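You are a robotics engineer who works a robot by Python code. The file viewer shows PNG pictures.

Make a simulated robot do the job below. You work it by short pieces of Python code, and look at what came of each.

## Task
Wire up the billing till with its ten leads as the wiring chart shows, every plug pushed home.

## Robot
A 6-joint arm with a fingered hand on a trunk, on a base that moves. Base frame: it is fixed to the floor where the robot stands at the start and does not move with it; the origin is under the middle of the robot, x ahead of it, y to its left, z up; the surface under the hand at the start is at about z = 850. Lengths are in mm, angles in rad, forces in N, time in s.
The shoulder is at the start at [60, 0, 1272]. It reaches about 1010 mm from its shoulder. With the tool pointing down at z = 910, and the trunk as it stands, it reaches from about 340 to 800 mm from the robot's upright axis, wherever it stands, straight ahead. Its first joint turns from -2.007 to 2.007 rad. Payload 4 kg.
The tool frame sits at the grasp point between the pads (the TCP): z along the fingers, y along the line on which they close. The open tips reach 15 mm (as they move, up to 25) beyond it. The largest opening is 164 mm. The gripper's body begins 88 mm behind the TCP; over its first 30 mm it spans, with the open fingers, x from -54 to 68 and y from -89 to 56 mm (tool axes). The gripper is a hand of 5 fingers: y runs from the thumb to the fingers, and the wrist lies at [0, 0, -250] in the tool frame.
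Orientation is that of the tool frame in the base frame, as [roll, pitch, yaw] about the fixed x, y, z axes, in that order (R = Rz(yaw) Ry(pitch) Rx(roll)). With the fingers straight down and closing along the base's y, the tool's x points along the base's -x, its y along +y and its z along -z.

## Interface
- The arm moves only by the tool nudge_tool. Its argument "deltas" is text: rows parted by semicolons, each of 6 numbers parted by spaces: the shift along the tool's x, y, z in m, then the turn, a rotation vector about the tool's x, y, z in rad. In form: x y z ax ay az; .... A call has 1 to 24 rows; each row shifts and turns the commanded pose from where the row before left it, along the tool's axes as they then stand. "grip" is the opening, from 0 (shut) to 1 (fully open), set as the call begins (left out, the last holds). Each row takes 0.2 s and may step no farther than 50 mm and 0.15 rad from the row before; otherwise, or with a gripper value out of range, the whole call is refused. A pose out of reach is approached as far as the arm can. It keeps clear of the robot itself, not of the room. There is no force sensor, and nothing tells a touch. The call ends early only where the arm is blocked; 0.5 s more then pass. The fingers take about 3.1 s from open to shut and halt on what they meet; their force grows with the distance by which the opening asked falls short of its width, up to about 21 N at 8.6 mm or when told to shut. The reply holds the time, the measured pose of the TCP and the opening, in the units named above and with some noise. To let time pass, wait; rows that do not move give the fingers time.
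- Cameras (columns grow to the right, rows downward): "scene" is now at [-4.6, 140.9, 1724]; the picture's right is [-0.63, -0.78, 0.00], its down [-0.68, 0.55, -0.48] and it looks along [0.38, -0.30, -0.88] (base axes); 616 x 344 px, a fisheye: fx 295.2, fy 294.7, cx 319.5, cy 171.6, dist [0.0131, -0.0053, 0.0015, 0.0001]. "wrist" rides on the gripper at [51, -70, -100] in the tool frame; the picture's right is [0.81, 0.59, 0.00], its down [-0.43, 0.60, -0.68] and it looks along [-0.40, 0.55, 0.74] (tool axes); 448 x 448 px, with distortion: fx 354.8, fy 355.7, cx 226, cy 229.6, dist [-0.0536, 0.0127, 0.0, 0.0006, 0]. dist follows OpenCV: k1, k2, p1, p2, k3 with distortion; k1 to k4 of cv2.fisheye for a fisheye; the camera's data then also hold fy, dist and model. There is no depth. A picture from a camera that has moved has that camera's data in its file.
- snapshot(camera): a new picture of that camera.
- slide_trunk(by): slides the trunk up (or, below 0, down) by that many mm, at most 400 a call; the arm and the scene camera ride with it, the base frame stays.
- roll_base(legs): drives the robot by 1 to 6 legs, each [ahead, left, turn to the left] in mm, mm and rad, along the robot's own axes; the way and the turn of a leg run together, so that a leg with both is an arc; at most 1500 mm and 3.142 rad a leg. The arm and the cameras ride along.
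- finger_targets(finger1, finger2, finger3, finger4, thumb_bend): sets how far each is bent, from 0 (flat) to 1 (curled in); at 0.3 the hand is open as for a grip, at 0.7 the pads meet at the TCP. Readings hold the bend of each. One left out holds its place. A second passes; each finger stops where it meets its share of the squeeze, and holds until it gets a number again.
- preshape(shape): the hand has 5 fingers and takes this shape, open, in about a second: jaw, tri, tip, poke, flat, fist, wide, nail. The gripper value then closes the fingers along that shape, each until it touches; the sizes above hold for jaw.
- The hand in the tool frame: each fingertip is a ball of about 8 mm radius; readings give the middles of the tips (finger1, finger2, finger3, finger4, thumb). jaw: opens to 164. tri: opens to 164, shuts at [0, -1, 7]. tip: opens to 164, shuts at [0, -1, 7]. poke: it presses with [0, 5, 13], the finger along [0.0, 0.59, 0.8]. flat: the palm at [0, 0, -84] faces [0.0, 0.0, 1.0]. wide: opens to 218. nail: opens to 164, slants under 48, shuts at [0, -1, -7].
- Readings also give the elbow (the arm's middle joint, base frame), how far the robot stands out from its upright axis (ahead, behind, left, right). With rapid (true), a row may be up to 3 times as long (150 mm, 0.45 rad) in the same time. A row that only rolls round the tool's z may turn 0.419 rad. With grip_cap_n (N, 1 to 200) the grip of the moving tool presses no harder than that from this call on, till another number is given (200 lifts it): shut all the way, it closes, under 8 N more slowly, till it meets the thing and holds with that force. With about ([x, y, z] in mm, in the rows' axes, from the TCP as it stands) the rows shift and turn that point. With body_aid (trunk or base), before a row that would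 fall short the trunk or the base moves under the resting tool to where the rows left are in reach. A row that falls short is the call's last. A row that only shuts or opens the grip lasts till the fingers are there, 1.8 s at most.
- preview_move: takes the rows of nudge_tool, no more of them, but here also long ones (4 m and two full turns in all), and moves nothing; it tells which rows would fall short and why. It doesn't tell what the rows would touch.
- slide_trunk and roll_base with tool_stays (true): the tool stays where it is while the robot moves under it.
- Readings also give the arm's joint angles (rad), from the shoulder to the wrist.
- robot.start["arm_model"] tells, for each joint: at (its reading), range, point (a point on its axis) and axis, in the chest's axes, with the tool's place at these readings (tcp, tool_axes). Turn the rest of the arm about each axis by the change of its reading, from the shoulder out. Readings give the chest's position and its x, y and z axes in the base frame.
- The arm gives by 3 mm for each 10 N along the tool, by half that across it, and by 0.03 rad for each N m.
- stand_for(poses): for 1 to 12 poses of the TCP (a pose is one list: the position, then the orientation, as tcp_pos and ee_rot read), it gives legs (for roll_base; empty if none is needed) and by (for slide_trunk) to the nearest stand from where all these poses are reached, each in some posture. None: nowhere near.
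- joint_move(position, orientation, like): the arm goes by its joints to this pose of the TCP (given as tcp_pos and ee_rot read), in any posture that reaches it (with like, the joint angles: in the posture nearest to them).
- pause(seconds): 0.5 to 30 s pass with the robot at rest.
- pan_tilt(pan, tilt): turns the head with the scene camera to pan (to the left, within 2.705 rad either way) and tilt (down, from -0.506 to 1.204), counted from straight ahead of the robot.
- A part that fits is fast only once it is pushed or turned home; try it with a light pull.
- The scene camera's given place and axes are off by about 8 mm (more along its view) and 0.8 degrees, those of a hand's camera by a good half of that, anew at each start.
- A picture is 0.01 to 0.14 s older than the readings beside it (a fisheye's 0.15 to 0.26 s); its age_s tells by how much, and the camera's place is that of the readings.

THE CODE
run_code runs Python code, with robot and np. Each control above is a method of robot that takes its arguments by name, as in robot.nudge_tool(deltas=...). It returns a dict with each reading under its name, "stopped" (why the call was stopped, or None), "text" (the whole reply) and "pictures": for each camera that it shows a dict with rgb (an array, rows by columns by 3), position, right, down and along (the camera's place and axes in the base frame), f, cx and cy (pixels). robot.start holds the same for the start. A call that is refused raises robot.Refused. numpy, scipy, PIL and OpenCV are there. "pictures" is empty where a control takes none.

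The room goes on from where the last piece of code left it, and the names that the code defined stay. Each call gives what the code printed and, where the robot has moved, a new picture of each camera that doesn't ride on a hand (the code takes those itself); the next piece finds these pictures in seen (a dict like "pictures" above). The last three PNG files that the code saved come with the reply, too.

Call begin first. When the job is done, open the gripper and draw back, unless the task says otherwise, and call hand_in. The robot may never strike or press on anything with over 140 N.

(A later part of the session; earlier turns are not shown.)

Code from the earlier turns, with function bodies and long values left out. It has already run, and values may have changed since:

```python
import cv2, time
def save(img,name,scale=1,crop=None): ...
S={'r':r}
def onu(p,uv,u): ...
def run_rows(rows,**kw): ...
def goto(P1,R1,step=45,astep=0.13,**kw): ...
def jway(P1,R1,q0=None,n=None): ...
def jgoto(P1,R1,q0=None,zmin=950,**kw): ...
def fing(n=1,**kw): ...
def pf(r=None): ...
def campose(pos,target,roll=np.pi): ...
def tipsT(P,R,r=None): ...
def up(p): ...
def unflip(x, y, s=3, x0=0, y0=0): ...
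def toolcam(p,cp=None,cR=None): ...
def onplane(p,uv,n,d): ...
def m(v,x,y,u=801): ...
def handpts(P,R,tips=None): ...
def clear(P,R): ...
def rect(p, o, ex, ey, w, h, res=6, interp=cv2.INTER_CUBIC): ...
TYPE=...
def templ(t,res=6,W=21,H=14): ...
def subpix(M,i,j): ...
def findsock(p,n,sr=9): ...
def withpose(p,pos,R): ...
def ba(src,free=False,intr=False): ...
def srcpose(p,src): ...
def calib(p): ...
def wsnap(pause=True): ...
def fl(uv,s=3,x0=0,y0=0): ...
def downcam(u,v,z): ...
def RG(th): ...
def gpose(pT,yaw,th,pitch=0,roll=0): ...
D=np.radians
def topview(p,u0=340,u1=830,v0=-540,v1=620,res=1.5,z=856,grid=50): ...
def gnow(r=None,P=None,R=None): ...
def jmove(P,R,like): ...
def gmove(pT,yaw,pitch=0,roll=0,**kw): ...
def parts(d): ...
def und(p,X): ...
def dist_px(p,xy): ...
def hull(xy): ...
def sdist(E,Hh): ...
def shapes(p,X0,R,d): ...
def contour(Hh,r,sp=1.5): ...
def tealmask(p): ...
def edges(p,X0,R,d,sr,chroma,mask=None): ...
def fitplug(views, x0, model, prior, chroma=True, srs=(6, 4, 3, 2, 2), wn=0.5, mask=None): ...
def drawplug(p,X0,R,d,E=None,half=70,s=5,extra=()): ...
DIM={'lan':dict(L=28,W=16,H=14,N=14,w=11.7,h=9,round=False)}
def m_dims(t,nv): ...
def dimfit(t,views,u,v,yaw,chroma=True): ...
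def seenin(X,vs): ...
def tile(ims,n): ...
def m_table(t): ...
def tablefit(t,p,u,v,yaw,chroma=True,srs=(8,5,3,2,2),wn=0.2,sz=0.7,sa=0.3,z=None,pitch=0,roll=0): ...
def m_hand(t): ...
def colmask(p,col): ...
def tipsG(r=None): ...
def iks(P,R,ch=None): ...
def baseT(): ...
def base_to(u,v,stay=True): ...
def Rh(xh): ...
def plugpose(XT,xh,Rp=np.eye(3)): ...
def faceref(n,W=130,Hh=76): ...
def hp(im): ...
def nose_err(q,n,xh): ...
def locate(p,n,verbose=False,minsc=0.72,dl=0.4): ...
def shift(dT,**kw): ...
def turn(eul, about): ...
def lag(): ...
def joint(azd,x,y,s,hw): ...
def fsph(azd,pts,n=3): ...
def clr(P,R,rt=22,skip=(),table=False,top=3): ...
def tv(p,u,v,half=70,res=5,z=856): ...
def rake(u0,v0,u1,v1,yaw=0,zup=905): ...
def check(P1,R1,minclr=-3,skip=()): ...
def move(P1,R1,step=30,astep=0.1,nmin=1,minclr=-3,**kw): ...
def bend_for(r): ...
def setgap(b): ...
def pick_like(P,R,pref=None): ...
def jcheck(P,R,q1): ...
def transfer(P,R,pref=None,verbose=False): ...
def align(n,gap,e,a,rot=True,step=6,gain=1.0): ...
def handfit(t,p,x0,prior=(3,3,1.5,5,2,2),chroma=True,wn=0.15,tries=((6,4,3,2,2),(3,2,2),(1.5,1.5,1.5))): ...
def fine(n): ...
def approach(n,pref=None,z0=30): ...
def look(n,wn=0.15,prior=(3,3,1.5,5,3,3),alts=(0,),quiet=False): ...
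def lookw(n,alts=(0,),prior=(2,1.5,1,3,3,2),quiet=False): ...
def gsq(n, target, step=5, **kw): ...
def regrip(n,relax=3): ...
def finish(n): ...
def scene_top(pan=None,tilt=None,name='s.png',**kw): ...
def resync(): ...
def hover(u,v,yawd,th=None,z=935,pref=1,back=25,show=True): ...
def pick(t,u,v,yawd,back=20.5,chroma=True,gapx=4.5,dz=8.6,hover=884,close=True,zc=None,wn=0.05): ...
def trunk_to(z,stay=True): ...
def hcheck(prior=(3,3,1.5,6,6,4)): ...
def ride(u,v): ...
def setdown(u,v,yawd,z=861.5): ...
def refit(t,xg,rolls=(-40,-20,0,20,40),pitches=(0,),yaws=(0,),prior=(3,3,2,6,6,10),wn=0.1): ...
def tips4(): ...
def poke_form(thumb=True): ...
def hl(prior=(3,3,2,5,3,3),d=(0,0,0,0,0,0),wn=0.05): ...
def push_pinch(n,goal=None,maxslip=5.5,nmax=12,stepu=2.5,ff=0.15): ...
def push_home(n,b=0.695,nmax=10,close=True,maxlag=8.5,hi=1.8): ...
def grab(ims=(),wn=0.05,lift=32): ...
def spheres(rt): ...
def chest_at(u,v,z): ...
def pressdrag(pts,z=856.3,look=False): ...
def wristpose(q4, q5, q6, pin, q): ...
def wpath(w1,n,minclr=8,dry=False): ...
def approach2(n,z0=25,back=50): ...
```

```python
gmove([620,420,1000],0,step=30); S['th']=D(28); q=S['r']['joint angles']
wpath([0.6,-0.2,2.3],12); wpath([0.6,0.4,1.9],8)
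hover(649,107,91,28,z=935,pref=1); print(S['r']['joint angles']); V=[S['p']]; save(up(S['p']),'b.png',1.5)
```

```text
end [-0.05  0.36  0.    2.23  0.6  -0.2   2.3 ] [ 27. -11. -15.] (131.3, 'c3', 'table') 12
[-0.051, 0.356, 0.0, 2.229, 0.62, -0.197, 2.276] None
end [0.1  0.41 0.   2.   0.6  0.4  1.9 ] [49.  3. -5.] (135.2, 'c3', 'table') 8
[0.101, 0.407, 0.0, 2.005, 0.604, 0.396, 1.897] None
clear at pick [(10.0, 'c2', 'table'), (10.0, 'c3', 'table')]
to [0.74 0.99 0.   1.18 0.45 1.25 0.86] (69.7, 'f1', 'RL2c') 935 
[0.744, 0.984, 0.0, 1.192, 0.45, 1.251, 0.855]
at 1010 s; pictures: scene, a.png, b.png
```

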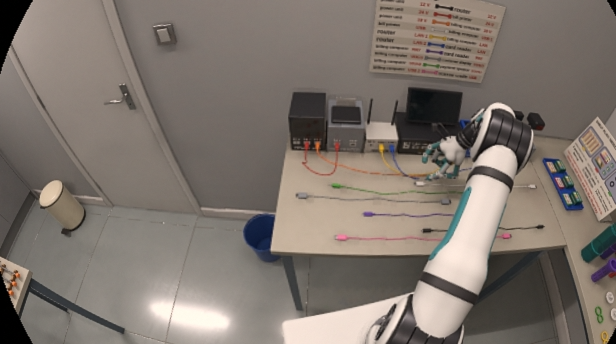

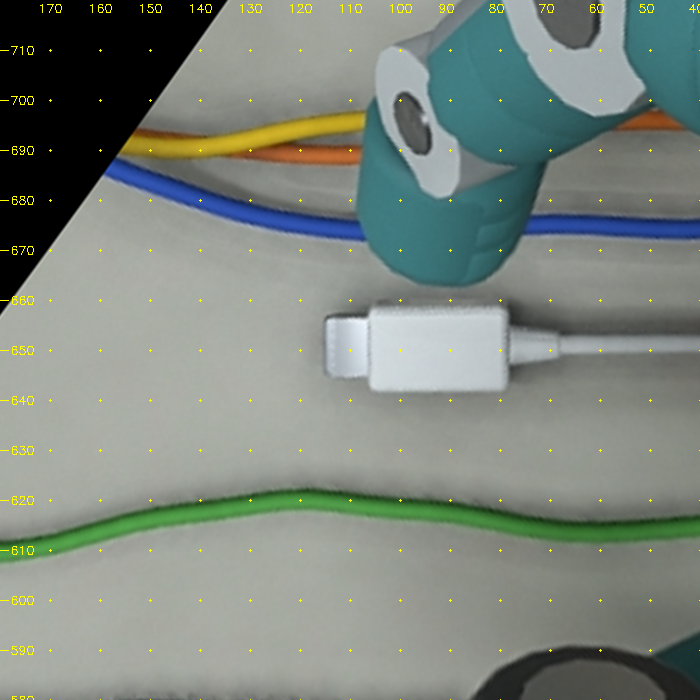

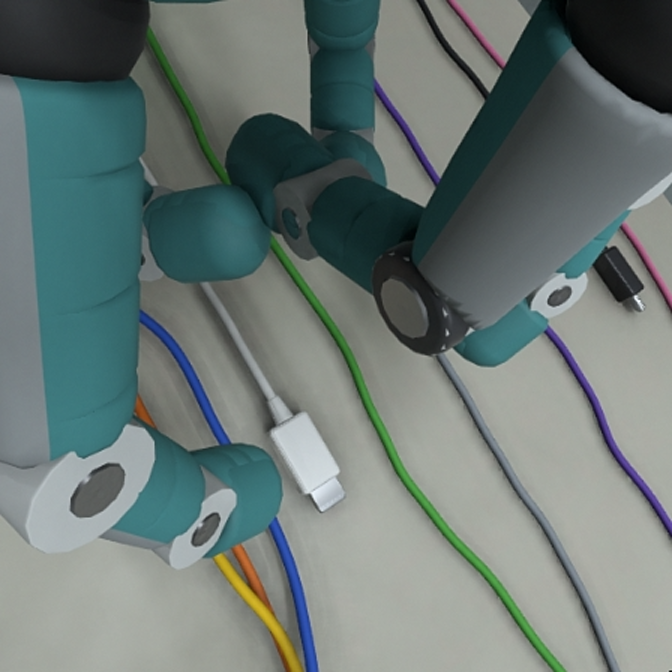

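```python
def views(u,v,yawd,specs):
    V=[]
    for dy,back,lat,z in specs:
        y=D(yawd+dy); fw=np.array([np.cos(y),np.sin(y),0]); lf=np.array([-fw[1],fw[0],0])
        gmove(np.array([u,v,z])-back*fw+lat*lf,y,step=20); V.append(wsnap())
    return V
V=views(650.5,106,91,[(0,30,-6,885),(-50,35,-6,890),(-75,40,-6,895),(0,60,-10,890)])
x,ims=dimfit('usb',V,650.5,106,91,chroma=False); save(tile(ims,4),'b.png')
```

```text
[649.958 106.596 856.449  90.157  27.665  16.709   3.132   7.574  11.578
   1.4  ] table 854.8833193753994 (598, 0.195)
[[0.6, -0.6, -0.1], [-0.6, 0.2, 0.1], [0.1, -0.1, -0.1], [-0.1, 0.5, 0.2]]
at 1020 s; pictures: scene, b.png
```

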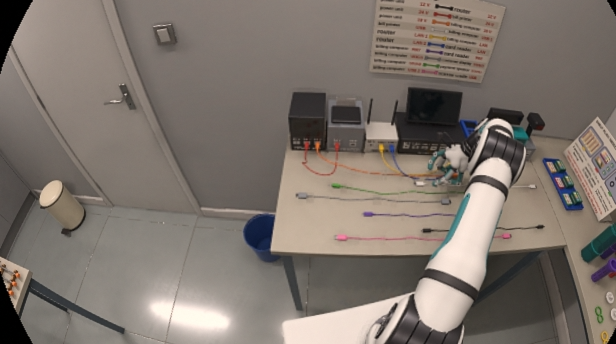

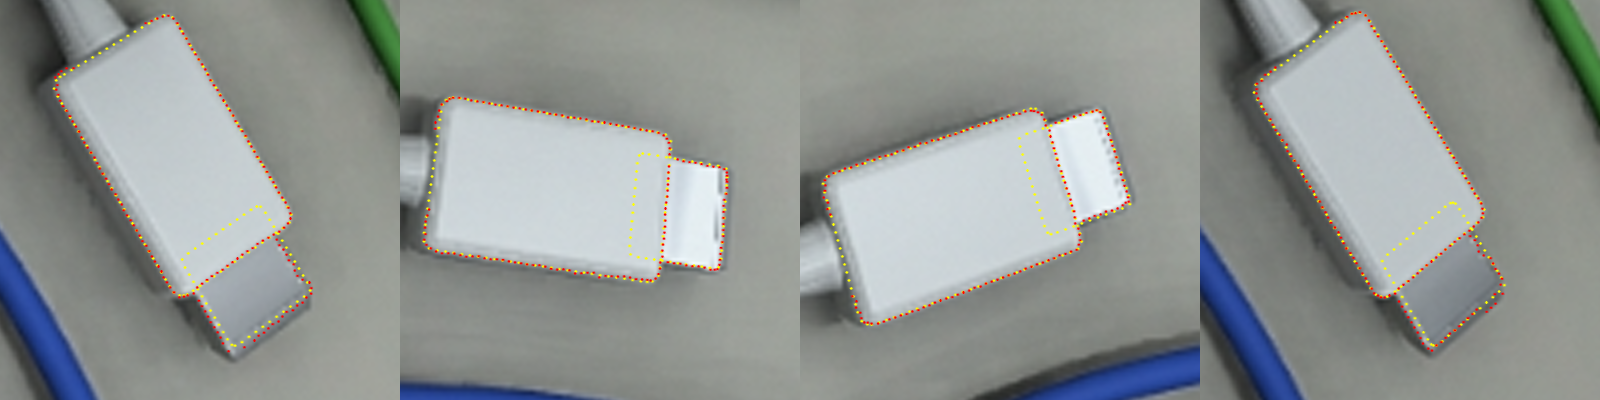

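```python
VW=V; gmove([630,80,950],D(91),step=25)
hover(424,396,90,28,z=935,pref=1); print(S['r']['joint angles'])
```

```text
clear at pick [(10.0, 'c2', 'table'), (10.0, 'c3', 'table')]
to [0.32 0.36 0.   2.35 0.87 0.66 0.73] (86.0, 'c2', 'table') 935 
[0.33, 0.365, 0.0, 2.349, 0.866, 0.661, 0.737]
at 1026 s; pictures: scene, a.png
```

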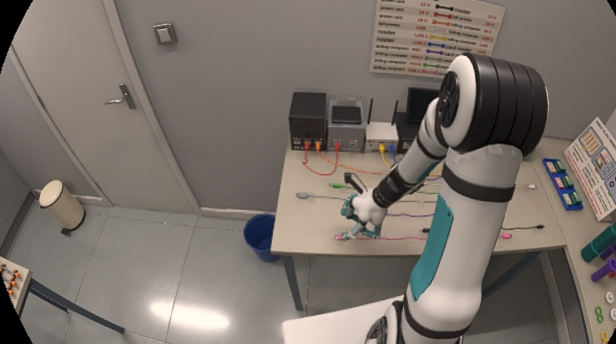

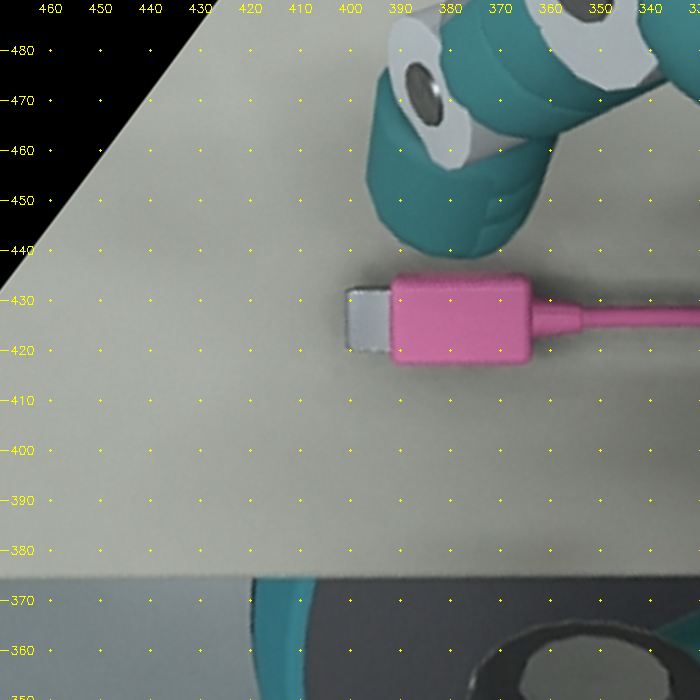

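```python
VP=views(426,392,90,[(0,30,-6,885),(-45,35,-6,890),(0,75,-15,890),(45,35,-6,890)])
x,ims=dimfit('usb',VP,426,392,90,chroma=True)
gmove([470,330,930],D(90),step=25); gmove([516,285,930],D(90),step=25); p=wsnap(); a1=tv(p,520,300,50,5)
gmove([581,500,930],D(90),step=25); p=wsnap(); a2=tv(p,580,520,50,5)
save(tile(ims,4),'b.png'); save(np.hstack([a1,a2]),'a.png')
```

```text
Traceback (most recent call last):
  File "code149", line 5, in views
    gmove(np.array([u,v,z])-back*fw+lat*lf,y,step=20); V.append(wsnap())
    ~~~~~^^^^^^^^^^^^^^^^^^^^^^^^^^^^^^^^^^^^^^^^^^^^
  File "code31", line 8, in gmove
    P,R=gpose(pT,yaw,S['th'],pitch,roll); return move(P,R,**kw)
                                                 ~~~~^^^^^^^^^^
  File "code66", line 10, in move
    P1=np.array(P1,float); check(P1,R1,minclr,S.get('skip',()))
                           ~~~~~^^^^^^^^^^^^^^^^^^^^^^^^^^^^^^^
  File "code66", line 7, in check
    assert e<1e-3 and np.abs(q2-q).max()<0.9 and abs(q2[5])<1.405 and abs(q2[6])<2.99 and q2[3]>0.15,('reach',t,q2,e); q=q2
           ^^^^^^^^^^^^^^^^^^^^^^^^^^^^^^^^^^^^^^^^^^^^^^^^^^^^^^^^^^^^^^^^^^^^^^^^^^^^^^^^^^^^^^^^^
AssertionError: ('reach', np.float64(0.8333333333333333), array([0.294, 0.404, 0.   , 2.566, 1.834, 0.413, 0.381]), np.float64(0.019659627406284134))
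at 1027 s; pictures: scene
```

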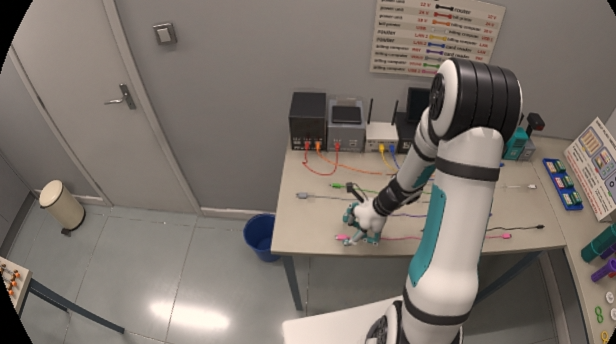

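```python
VP=views(426,392,90,[(0,30,-6,885),(0,75,-15,890),(45,35,-6,890),(85,40,0,890)])
x,ims=dimfit('usb',VP,426,392,90,chroma=True)
gmove([470,330,930],D(130),step=25); gmove([516,285,930],D(90),step=25); p=wsnap(); a1=tv(p,520,300,50,5)
gmove([581,500,930],D(90),step=25); p=wsnap(); a2=tv(p,580,520,50,5)
save(tile(ims,4),'b.png'); save(np.hstack([a1,a2]),'a.png')
```

```text
[425.43  392.007 854.203  90.134  27.708  16.598  10.032   8.47   11.393
   6.404] table 849.1869360846811 (557, 0.179)
[[0.3, -0.6, -0.3], [-0.4, 0.4, 0.5], [0.2, -0.2, -0.1], [-0.1, 0.4, -0.2]]
at 1042 s; pictures: scene, b.png, a.png
```

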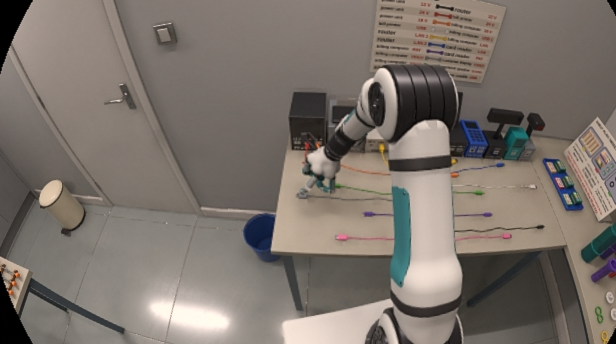

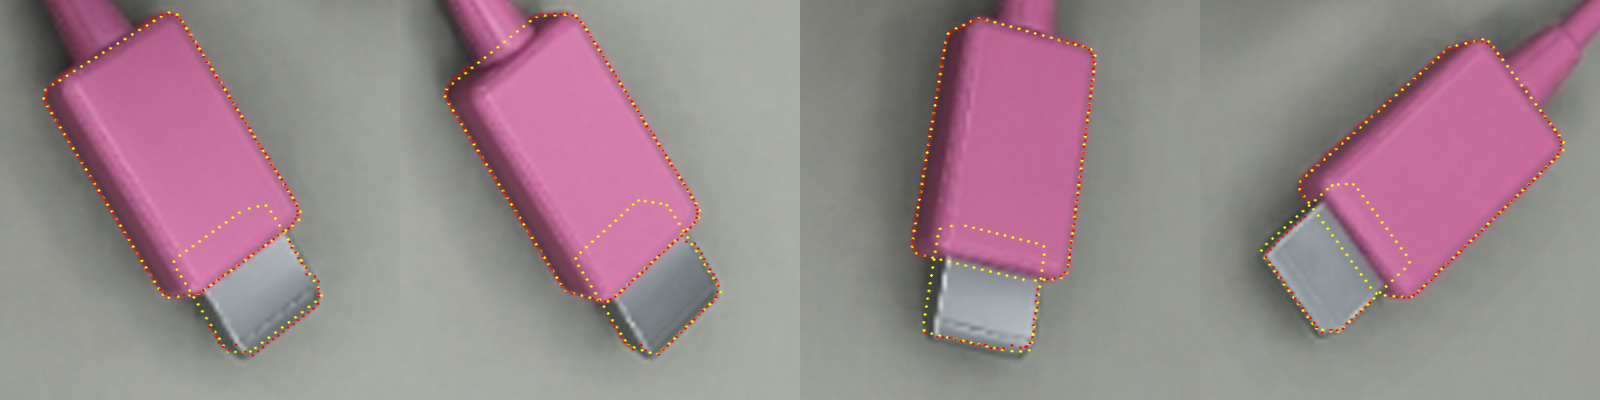

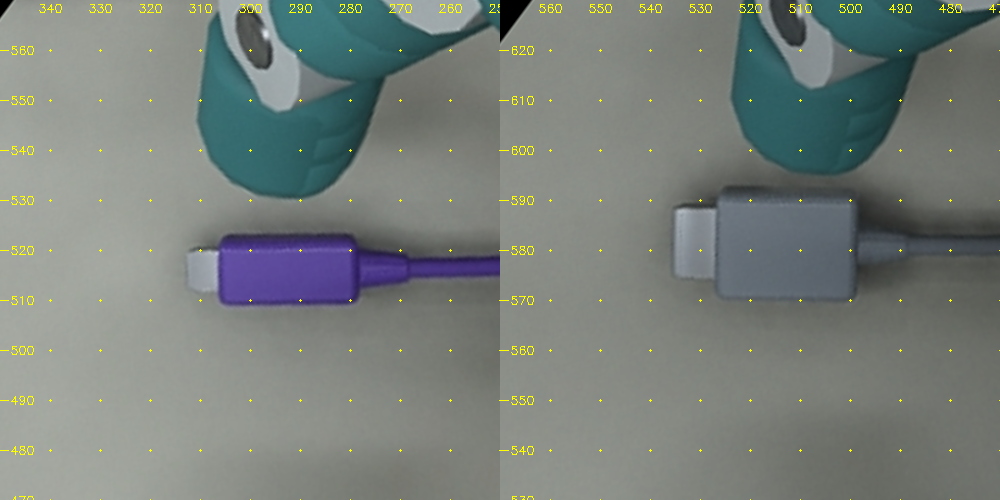

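```python
VG=views(581,526,90,[(0,30,-6,885),(0,75,-15,890),(45,35,-6,890),(85,40,0,890)])
DIM['vid'].update(W=20.5,H=9,N=8.5)
xg,ims=dimfit('vid',VG,581,526,90,chroma=False)
gmove([560,450,930],D(130),step=25); gmove([516,285,920],D(90),step=25)
VPU=views(516,306,90,[(0,30,-6,885),(0,75,-15,890),(45,35,-6,890),(85,40,0,890)])
xp,ims2=dimfit('pay',VPU,516,306,90,chroma=True)
gmove([560,330,930],D(130),step=25); gmove([627,385,930],D(85),step=25); p=wsnap()
save(tile(ims+ims2,4),'b.png'); save(tv(p,630,400,50,5),'a.png')
```

```text
Traceback (most recent call last):
  File "code149", line 5, in views
    gmove(np.array([u,v,z])-back*fw+lat*lf,y,step=20); V.append(wsnap())
    ~~~~~^^^^^^^^^^^^^^^^^^^^^^^^^^^^^^^^^^^^^^^^^^^^
  File "code31", line 8, in gmove
    P,R=gpose(pT,yaw,S['th'],pitch,roll); return move(P,R,**kw)
                                                 ~~~~^^^^^^^^^^
  File "code66", line 10, in move
    P1=np.array(P1,float); check(P1,R1,minclr,S.get('skip',()))
                           ~~~~~^^^^^^^^^^^^^^^^^^^^^^^^^^^^^^^
  File "code66", line 7, in check
    assert e<1e-3 and np.abs(q2-q).max()<0.9 and abs(q2[5])<1.405 and abs(q2[6])<2.99 and q2[3]>0.15,('reach',t,q2,e); q=q2
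           ^^^^^^^^^^^^^^^^^^^^^^^^^^^^^^^^^^^^^^^^^^^^^^^^^^^^^^^^^^^^^^^^^^^^^^^^^^^^^^^^^^^^^^^^^
AssertionError: ('reach', np.float64(0.6000000000000001), array([-0.032,  1.162,  0.   ,  0.98 ,  0.293,  1.406,  0.542]), np.float64(2.2261885082164946e-08))
at 1047 s; pictures: scene
```

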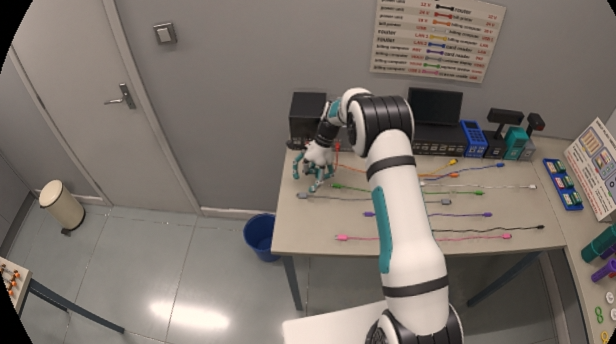

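```python
VG=views(581,526,90,[(45,35,-6,890),(0,30,-6,885),(0,75,-15,890),(-30,35,-6,890)])
DIM['vid'].update(W=20.5,H=9,N=8.5)
xg,ims=dimfit('vid',VG,581,526,90,chroma=False)
gmove([560,450,930],D(90),step=25); gmove([516,285,920],D(90),step=25)
VPU=views(516,306,90,[(0,30,-6,885),(0,75,-15,890),(35,35,-6,890),(65,40,0,890)])
xp,ims2=dimfit('pay',VPU,516,306,90,chroma=True)
gmove([560,330,930],D(120),step=25); gmove([627,385,930],D(85),step=25); p=wsnap()
save(tile(ims+ims2,4),'b.png'); save(tv(p,630,400,50,5),'a.png')
```

```text
[580.651 526.543 854.911  88.867  27.894  20.994  10.717   8.45   12.889
   6.971] table 849.5523627899756 (636, 0.242)
[[0.1, 0.3, -0.2], [0.0, -0.6, -0.2], [0.0, 0.2, 0.0], [-0.1, 0.1, 0.4]]
[516.035 305.958 854.794  90.544  27.352  12.351   9.228   6.509   7.025
   3.767] table 850.1796073331408 (488, 0.156)
[[0.3, -0.7, -0.2], [-0.1, 0.4, 0.4], [-0.3, -0.1, 0.0], [0.1, 0.4, -0.2]]
at 1071 s; pictures: scene, b.png, a.png
```

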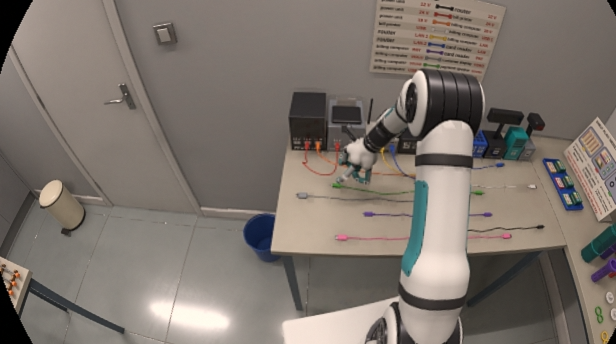

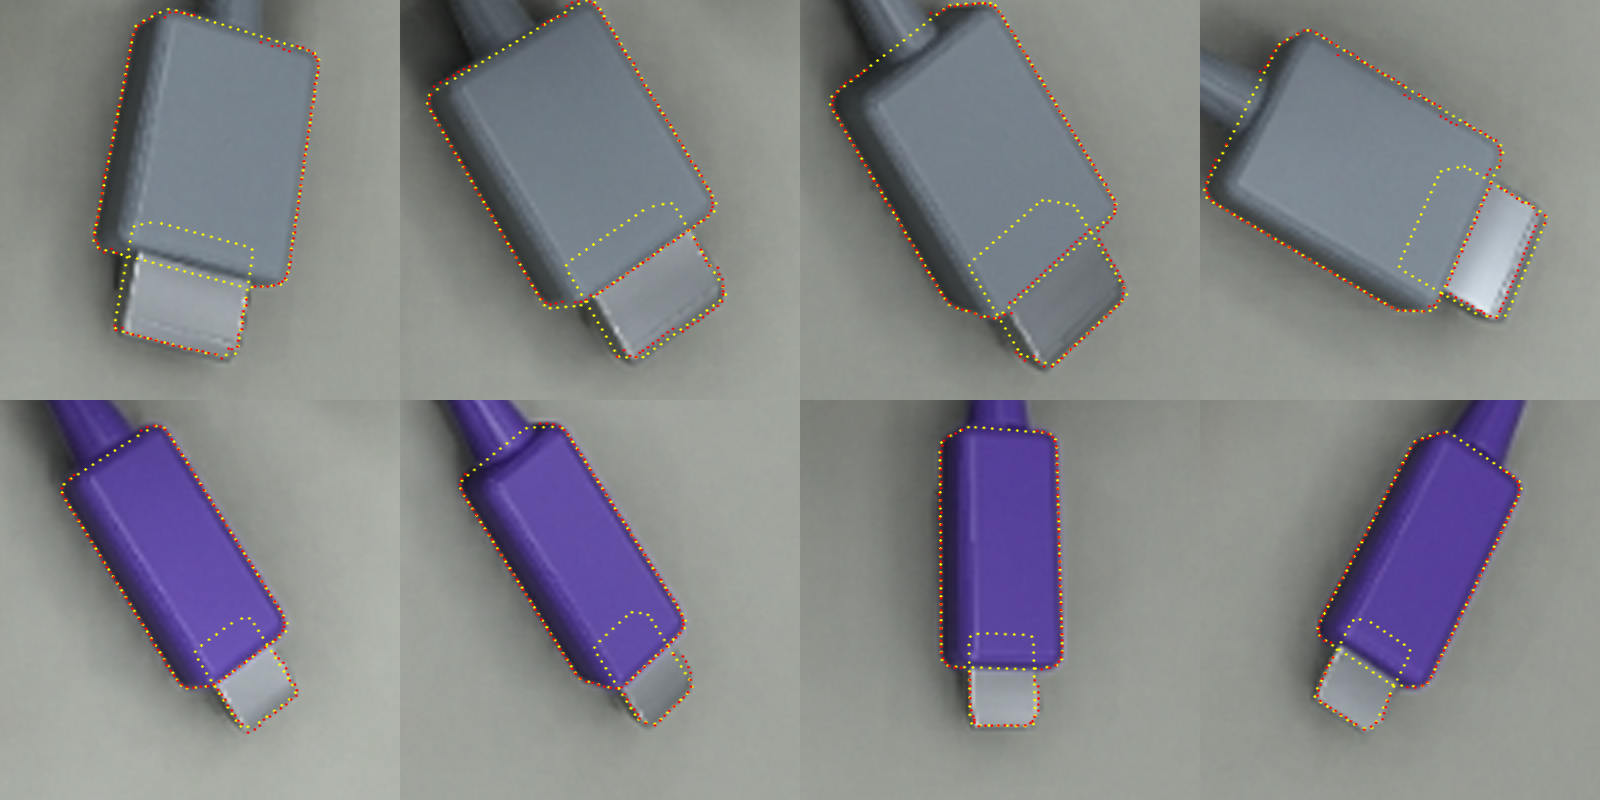

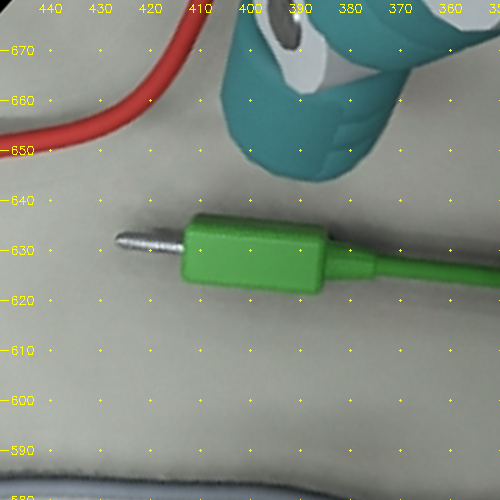

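```python
def parts(d):
    L,W,H,N,w,h=d['L'],d['W'],d['H'],d['N'],d['w'],d['h']; r=d.get('r',1.3)
    zs=(-H/2+r,H/2-r) if 'slab' not in d else (d['slab']-0.27,d['slab']+0.27)
    body=np.array([[x,y,z] for x in(-L+r,-r) for y in(-W/2+r,W/2-r) for z in zs])
    if d['round']: nose=(np.array([[-3,0,0],[N-w/2,0,0.]]),w/2)
    else:
        rn=d.get('rn',0.7); nose=(np.array([[x,y,z] for x in(-3,N-rn) for y in(-w/2+rn,w/2-rn) for z in(-h/2+rn,h/2-rn)]),rn)
    return [(body,r),nose,(np.array([[-L+2,0,0],[-L-30,0,0.]]),3.6)]
DIM['usb'].update(L=27.55,W=16.5,H=9.7,N=8.7,w=11.8,h=4.8)
DIM['vid'].update(L=27.7,W=20.85,H=10.4,N=8.6,w=13.6,h=5)
DIM['pay'].update(L=27.35,W=12.35,H=9.2,N=6.6,w=7.6,h=3)
DIM['usbw']=dict(DIM['usb']); DIM['usbw'].update(L=27.5,W=16.6,slab=2.4)
print(TYPE); TYPE['BUSB']=TYPE['CU1']='usbw'
for p in VW: print('w',tablefit('usbw',p,650,106.6,90,False,(4,3,2,2),0.001,sz=3,sa=3)[::2])
for p in VP: print('p',tablefit('usb',p,425.4,392,90,True,(4,3,2,2),0.001,sz=3,sa=3)[::2])
for p in VG: print('g',tablefit('vid',p,580.6,526.5,89,False,(4,3,2,2),0.001,sz=3,sa=3)[::2])
for p in VPU: print('u',tablefit('pay',p,516,306,90.5,True,(4,3,2,2),0.001,sz=3,sa=3)[::2])
gmove([630,200,935],D(88),step=30); gmove([648,110,920],D(90),step=30)
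```

```text
{'P12': 'bar', 'P24': 'bar', 'P19': 'bar', 'B24': 'bar', 'BUSB': 'usb', 'R12': 'bar', 'RL1': 'lan', 'RL2': 'lan', 'C19': 'bar', 'CLAN': 'lan', 'CU1': 'usb', 'CPAY': 'pay', 'CVID': 'vid', 'CSND': 'snd', 'CU2': 'usb', 'KLAN': 'lan', 'KPAY': 'pay', 'DVID': 'vid', 'SSND': 'snd', 'NUSB': 'usb'}
w (array([651.192, 105.656, 855.654,  89.819,  -0.853,  -0.634]), (144, 0.137))
w (array([649.424, 106.233, 855.481,  90.589,   0.313,  -1.019]), (140, 0.158))
w (array([649.977, 106.016, 854.927,  90.   ,   1.276,  -0.369]), (146, 0.155))
w (array([650.306, 106.794, 855.235,  90.097,  -0.196,  -0.676]), (147, 0.113))
p (array([426.138, 391.201, 855.021,  90.606,   0.836,   0.043]), (154, 0.127))
p (array([425.896, 391.555, 856.774,  90.054,  -0.182,   0.045]), (159, 0.123))
p (array([426.342, 392.004, 855.929,  89.66 ,  -1.25 ,  -0.587]), (121, 0.139))
p (array([423.855, 390.885, 850.713,  90.158,  -0.239,   6.741]), (123, 0.185))
g (array([581.337, 527.027, 856.396,  88.588,  -0.927,   0.312]), (137, 0.179))
g (array([581.317, 525.772, 856.525,  88.326,  -1.822,  -0.198]), (168, 0.188))
g (array([581.229, 526.086, 856.248,  88.954,   0.225,   1.017]), (171, 0.213))
g (array([581.015, 526.027, 857.175,  88.922,   0.671,  -0.276]), (166, 0.184))
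u (array([516.355, 305.184, 854.672,  90.729,   0.442,   0.057]), (131, 0.111))
u (array([516.317, 306.009, 856.046,  90.324,  -0.26 ,   0.103]), (132, 0.113))
u (array([515.852, 305.892, 854.934,  90.133,  -0.606,   0.761]), (117, 0.104))
u (array([516.291, 306.487, 854.89 ,  90.044,  -0.942,  -0.329]), (116, 0.106))
at 1074 s; pictures: scene
```

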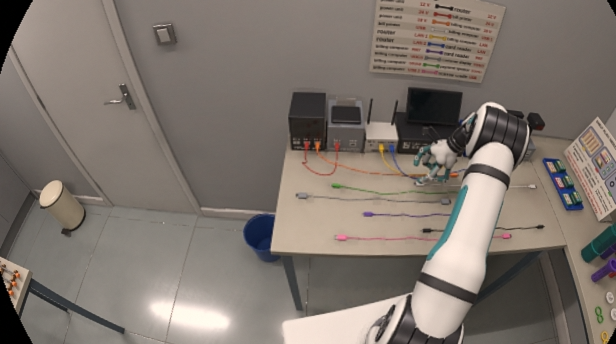

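```python
def hg(r): setgap(bend_for(r/0.951))
S['th']=D(24); y=D(90)
gmove([648.5,128,885],y,step=15); hg(18); gmove([648.5,128,866],y,step=8); gmove([648.5,128,858.8],y,step=4); hg(23)
gmove([653.5,124,858.3],y,step=3); gmove([653.5,72,858.3],y,step=6); gmove([652,74,875],y,step=6); S['th']=D(28); setgap(0.55); gmove([648,70,930],y,step=15)
p=wsnap(); save(tv(p,650,100,70,5),'a.png')
```

```text
at 1090 s; pictures: scene, a.png
```

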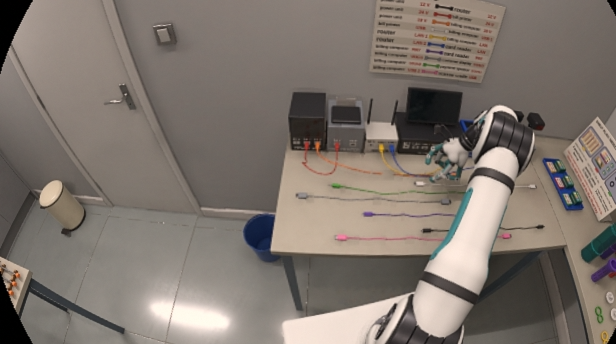

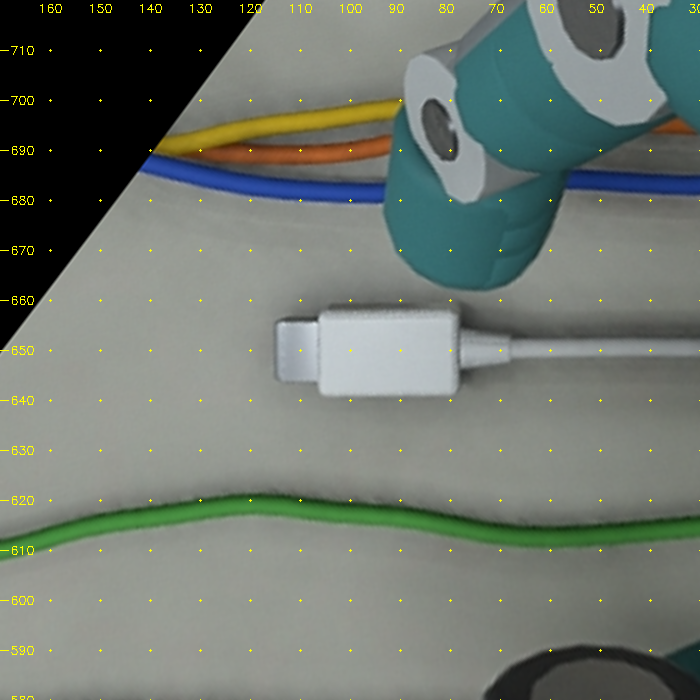

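```python
pick('usbw',649.7,106,90,back=19.5,chroma=False,dz=7.3,gapx=2.2,close=False,wn=0.001); print(gnow())
```

```text
table [649.9 105.7 855.5  90.1  -0.   -0. ] (147, 0.161)
low [ 21.3  -0.  -16.3   0.3  -0.   -0. ] (132, 0.129, 84)
down 857.7 [19.  -0.4 -3.2 -0.3 -0.  -0. ] (170, 0.172, 107) [[0.5, -19.0, 0.8], [0.7, 18.3, 1.4]]
(array([650.222,  86.015, 858.681]), array([90.23 , -0.109, -0.172]))
at 1096 s; pictures: scene, b.png
```

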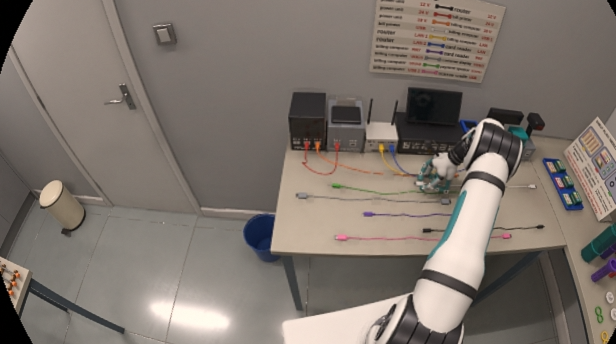

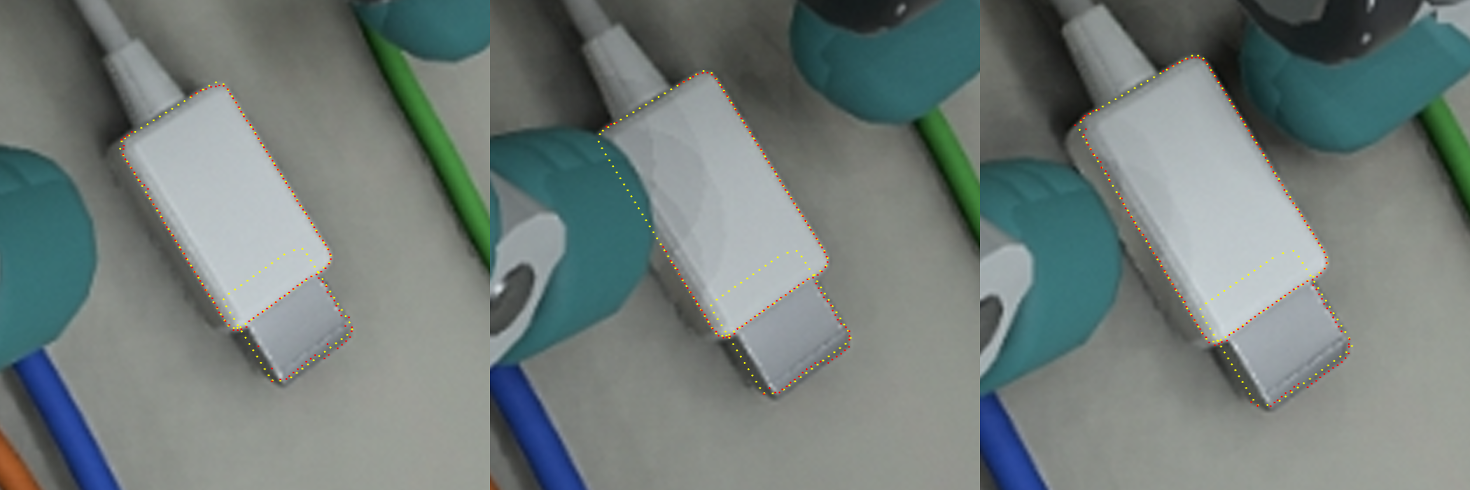

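```python
grab(wn=0.001,lift=14); print(S['r']['bend'])
```

```text
hand [16.1 -0.6 -3.2 -9.5  0.8 -3.4] (0.155, 61) [[-4.5, -10.6, 3.2], [-0.9, 17.4, 2.1]] tips over centre 5.6 gap 28.2 z 859.0
hand [15.5  0.1 -4.4 -6.9  0.5 -3.5] (0.165, 47) [[-6.0, -9.0, 2.6], [-2.4, 18.8, -1.5]] tips over centre 4.7 gap 28.3 z 877.1
[0.71, 0.76, 0.75, 0.65, 1.0]
at 1103 s; pictures: scene, b.png
```

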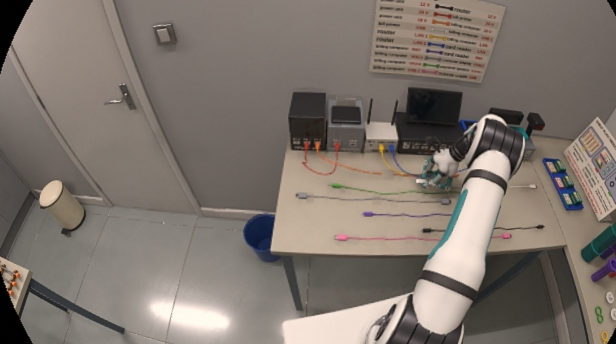

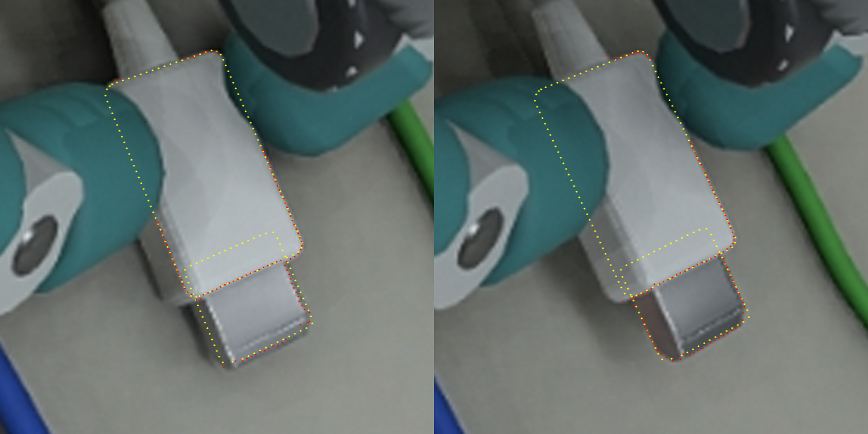

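```python
im=refit('usbw',np.array([15.5,1,-2,-7,2,0]),rolls=(-25,-15,-5,5),wn=0.001,prior=(3,3,2.5,6,6,10)); save(np.hstack([cv2.resize(up(S['p']),(700,700),interpolation=cv2.INTER_CUBIC),im]),'a.png')
```

```text
refit [ 15.5   0.3  -2.5  -7.4  -0.2 -27.2] (107, 0.112, 61) [[-6.0, -9.0, 2.6], [-2.4, 18.8, -1.5]]
at 1104 s; pictures: scene, a.png
```

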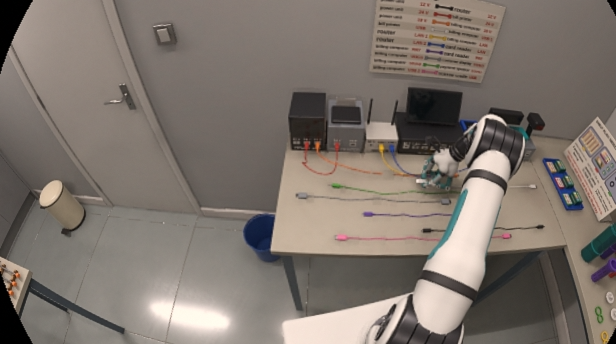

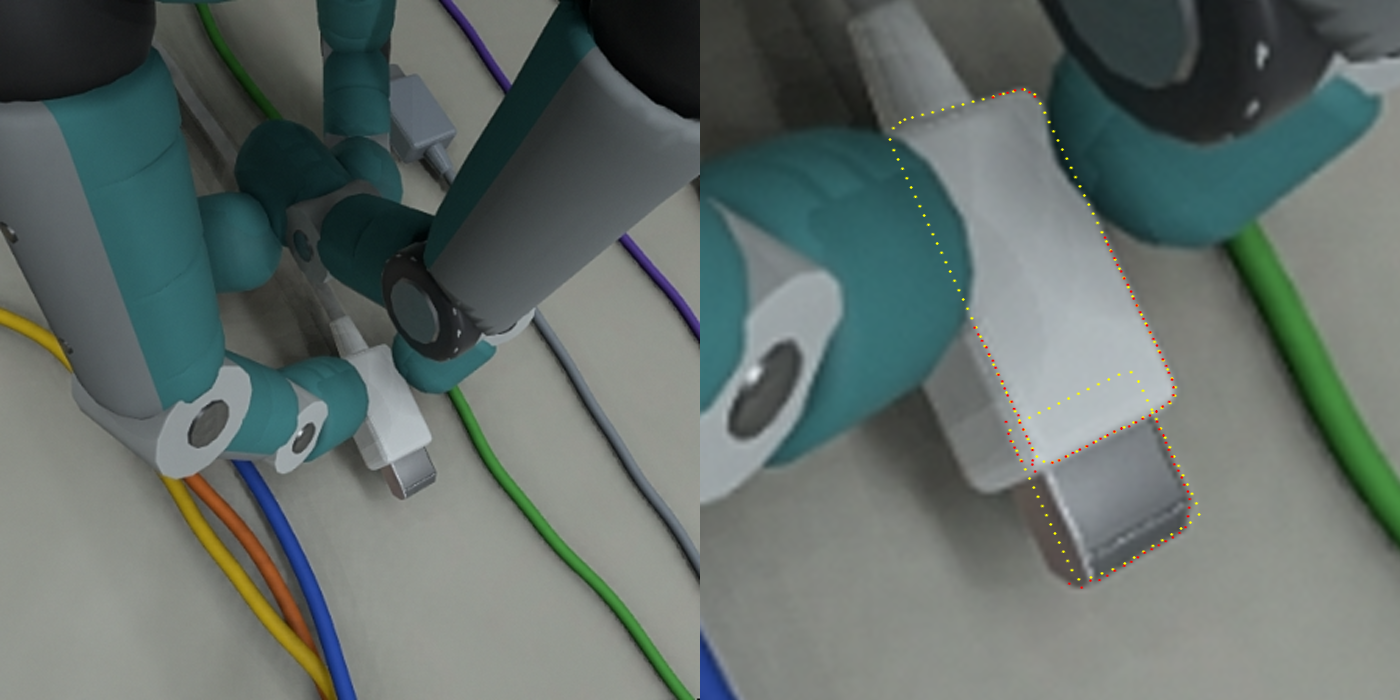

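```python
DIM['usb'].update(h=6,w=11.6); DIM['usbw'].update(h=6,w=11.6); DIM['vid'].update(h=6.5,w=13.2)
y=D(90); gmove([649,88,862.5],y,step=4); hg(19.5); gmove([649,80,885],y,step=6); setgap(0.6)
p=wsnap(); save(tv(p,650,100,50,6),'a.png')
```

```text
at 1108 s; pictures: scene, a.png
```

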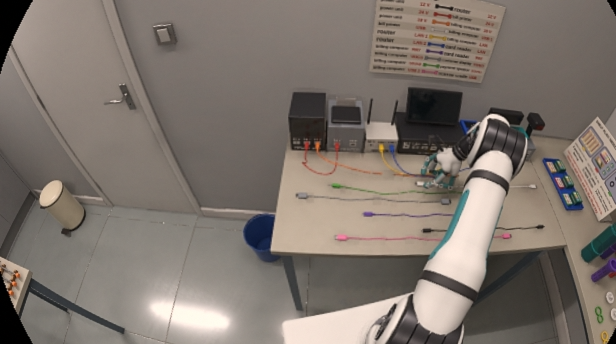

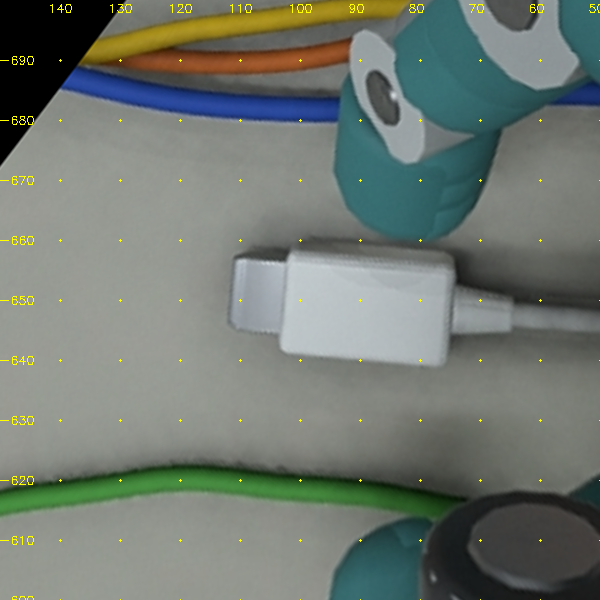

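```python
S['th']=D(24); y=D(90)
gmove([650,126,885],y,step=15); hg(18); gmove([650,126,866],y,step=8); gmove([650,126,858.8],y,step=4); hg(27)
gmove([644,122,857.8],y,step=3); gmove([643,70,857.8],y,step=6); gmove([644,72,875],y,step=6); S['th']=D(28)
pick('usbw',650.3,102.5,85,back=19.5,chroma=False,dz=8.3,gapx=1.8,close=False,wn=0.001); print(gnow()); save(up(wsnap()),'a.png',1.5)
```

```text
table [651.3 102.6 855.2  84.6  -0.   -0. ] (147, 0.186)
low [ 20.8   0.5 -15.6  -0.1   0.    0. ] (135, 0.162, 83)
down 859.1 [19.8  0.4 -3.3  0.  -0.  -0. ] (162, 0.165, 99) [[0.7, -19.2, 0.2], [0.9, 18.3, 2.1]]
(array([648.623,  83.007, 859.174]), array([84.614, -0.052,  0.057]))
at 1124 s; pictures: scene, b.png, a.png
```

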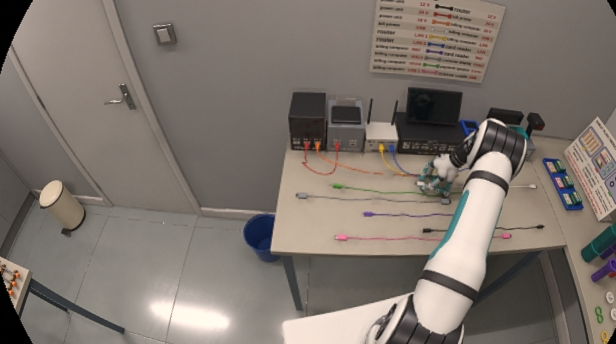

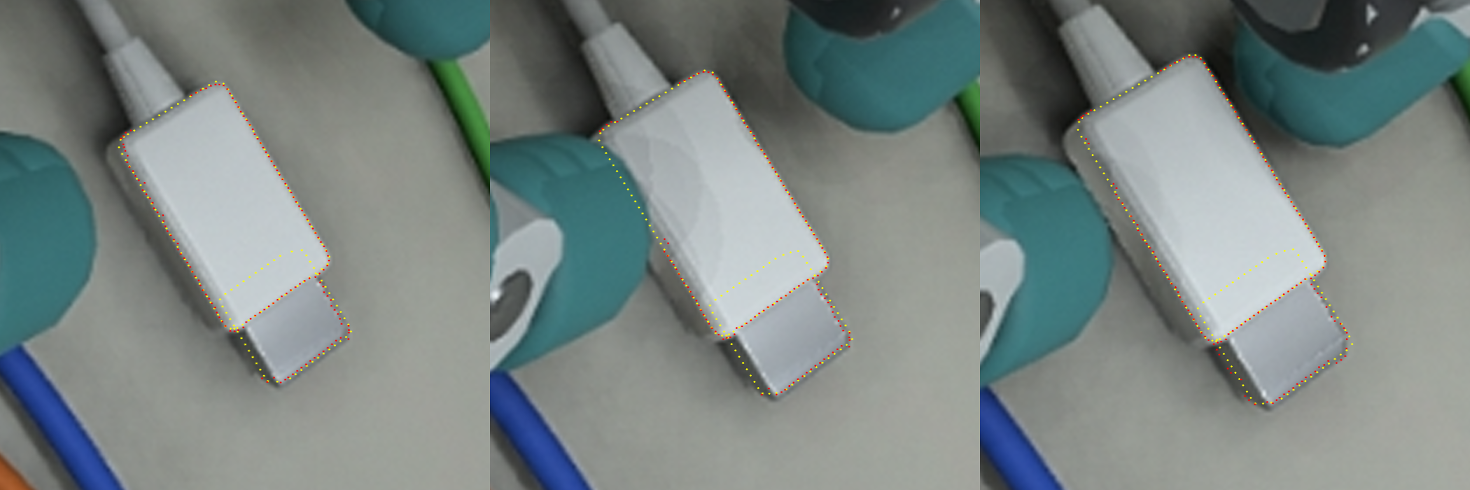

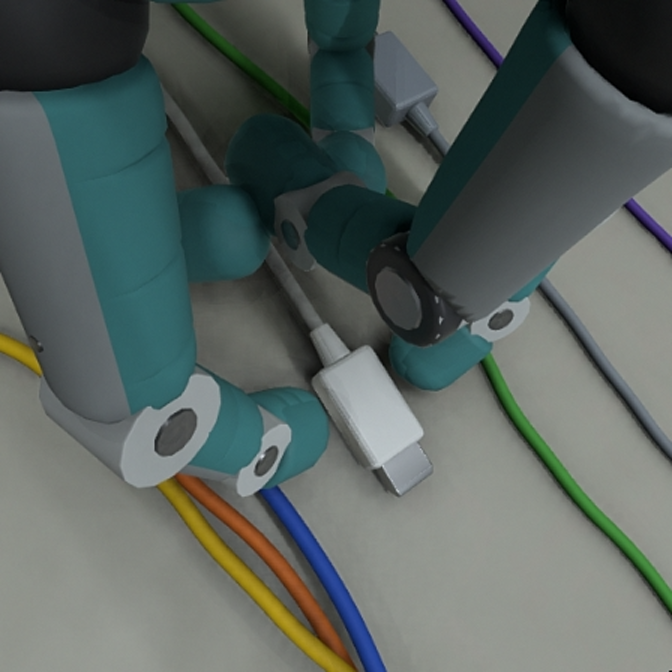

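```python
ims=[]
fing(2,finger1=0.675,finger4=0.675); ims.append(hl(wn=0.001,prior=(3,3,2,5,3,6))); print(S['r']['bend'])
fing(2,finger1=0.72,finger4=0.72); ims.append(hl(wn=0.001,prior=(3,3,2,5,3,6))); print(S['r']['bend'])
save(np.hstack(ims),'b.png',0.8)
```

```text
hand [19.4 -1.9 -4.2 -3.1 -0.2 -8.8] (0.144, 65) [[-0.5, -14.9, -0.3], [0.4, 14.2, 0.7]] tips over centre 4.5 gap 29.1 z 860.5
[0.66, 0.76, 0.75, 0.66, 1.0]
hand [20.  -1.5 -5.1 -2.4 -0.3 -1.8] (0.143, 66) [[-0.6, -13.8, -1.0], [-0.2, 13.5, -1.1]] tips over centre 4.1 gap 27.3 z 862.2
[0.66, 0.76, 0.75, 0.66, 1.0]
at 1129 s; pictures: scene, b.png
```

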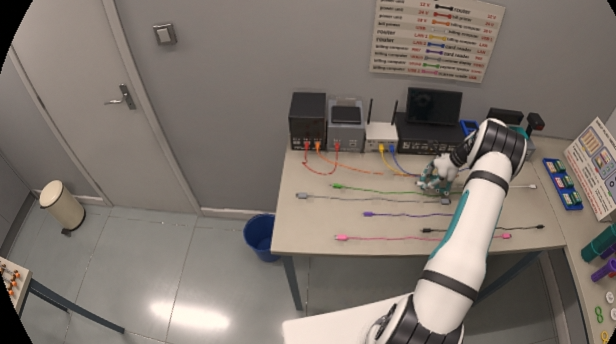

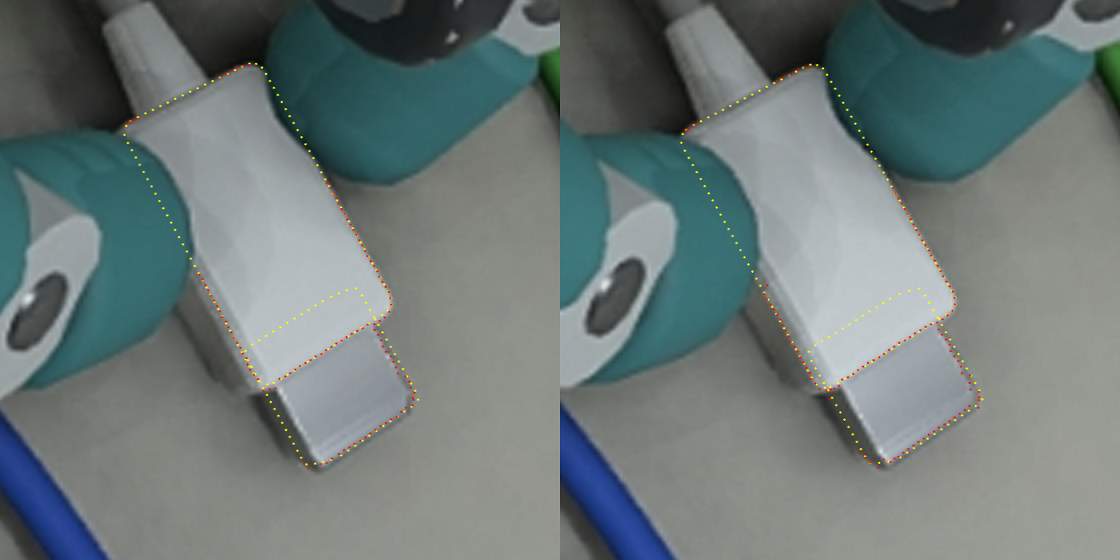

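```python
ims=[]
shift([0,0,10],step=3); ims.append(hl(wn=0.001,prior=(3,3,2,5,3,6))); print(S['r']['bend'])
save(np.hstack([cv2.resize(up(S['p']),(700,700),interpolation=cv2.INTER_CUBIC)]+ims),'b.png')
```

```text
hand [20.  -0.1 -6.9  4.5 -1.2 -6.1] (0.138, 65) [[0.4, -15.6, -1.7], [-1.0, 13.9, -3.6]] tips over centre 4.7 gap 29.6 z 869.3
[0.65, 0.76, 0.75, 0.66, 1.0]
at 1131 s; pictures: scene, b.png
```

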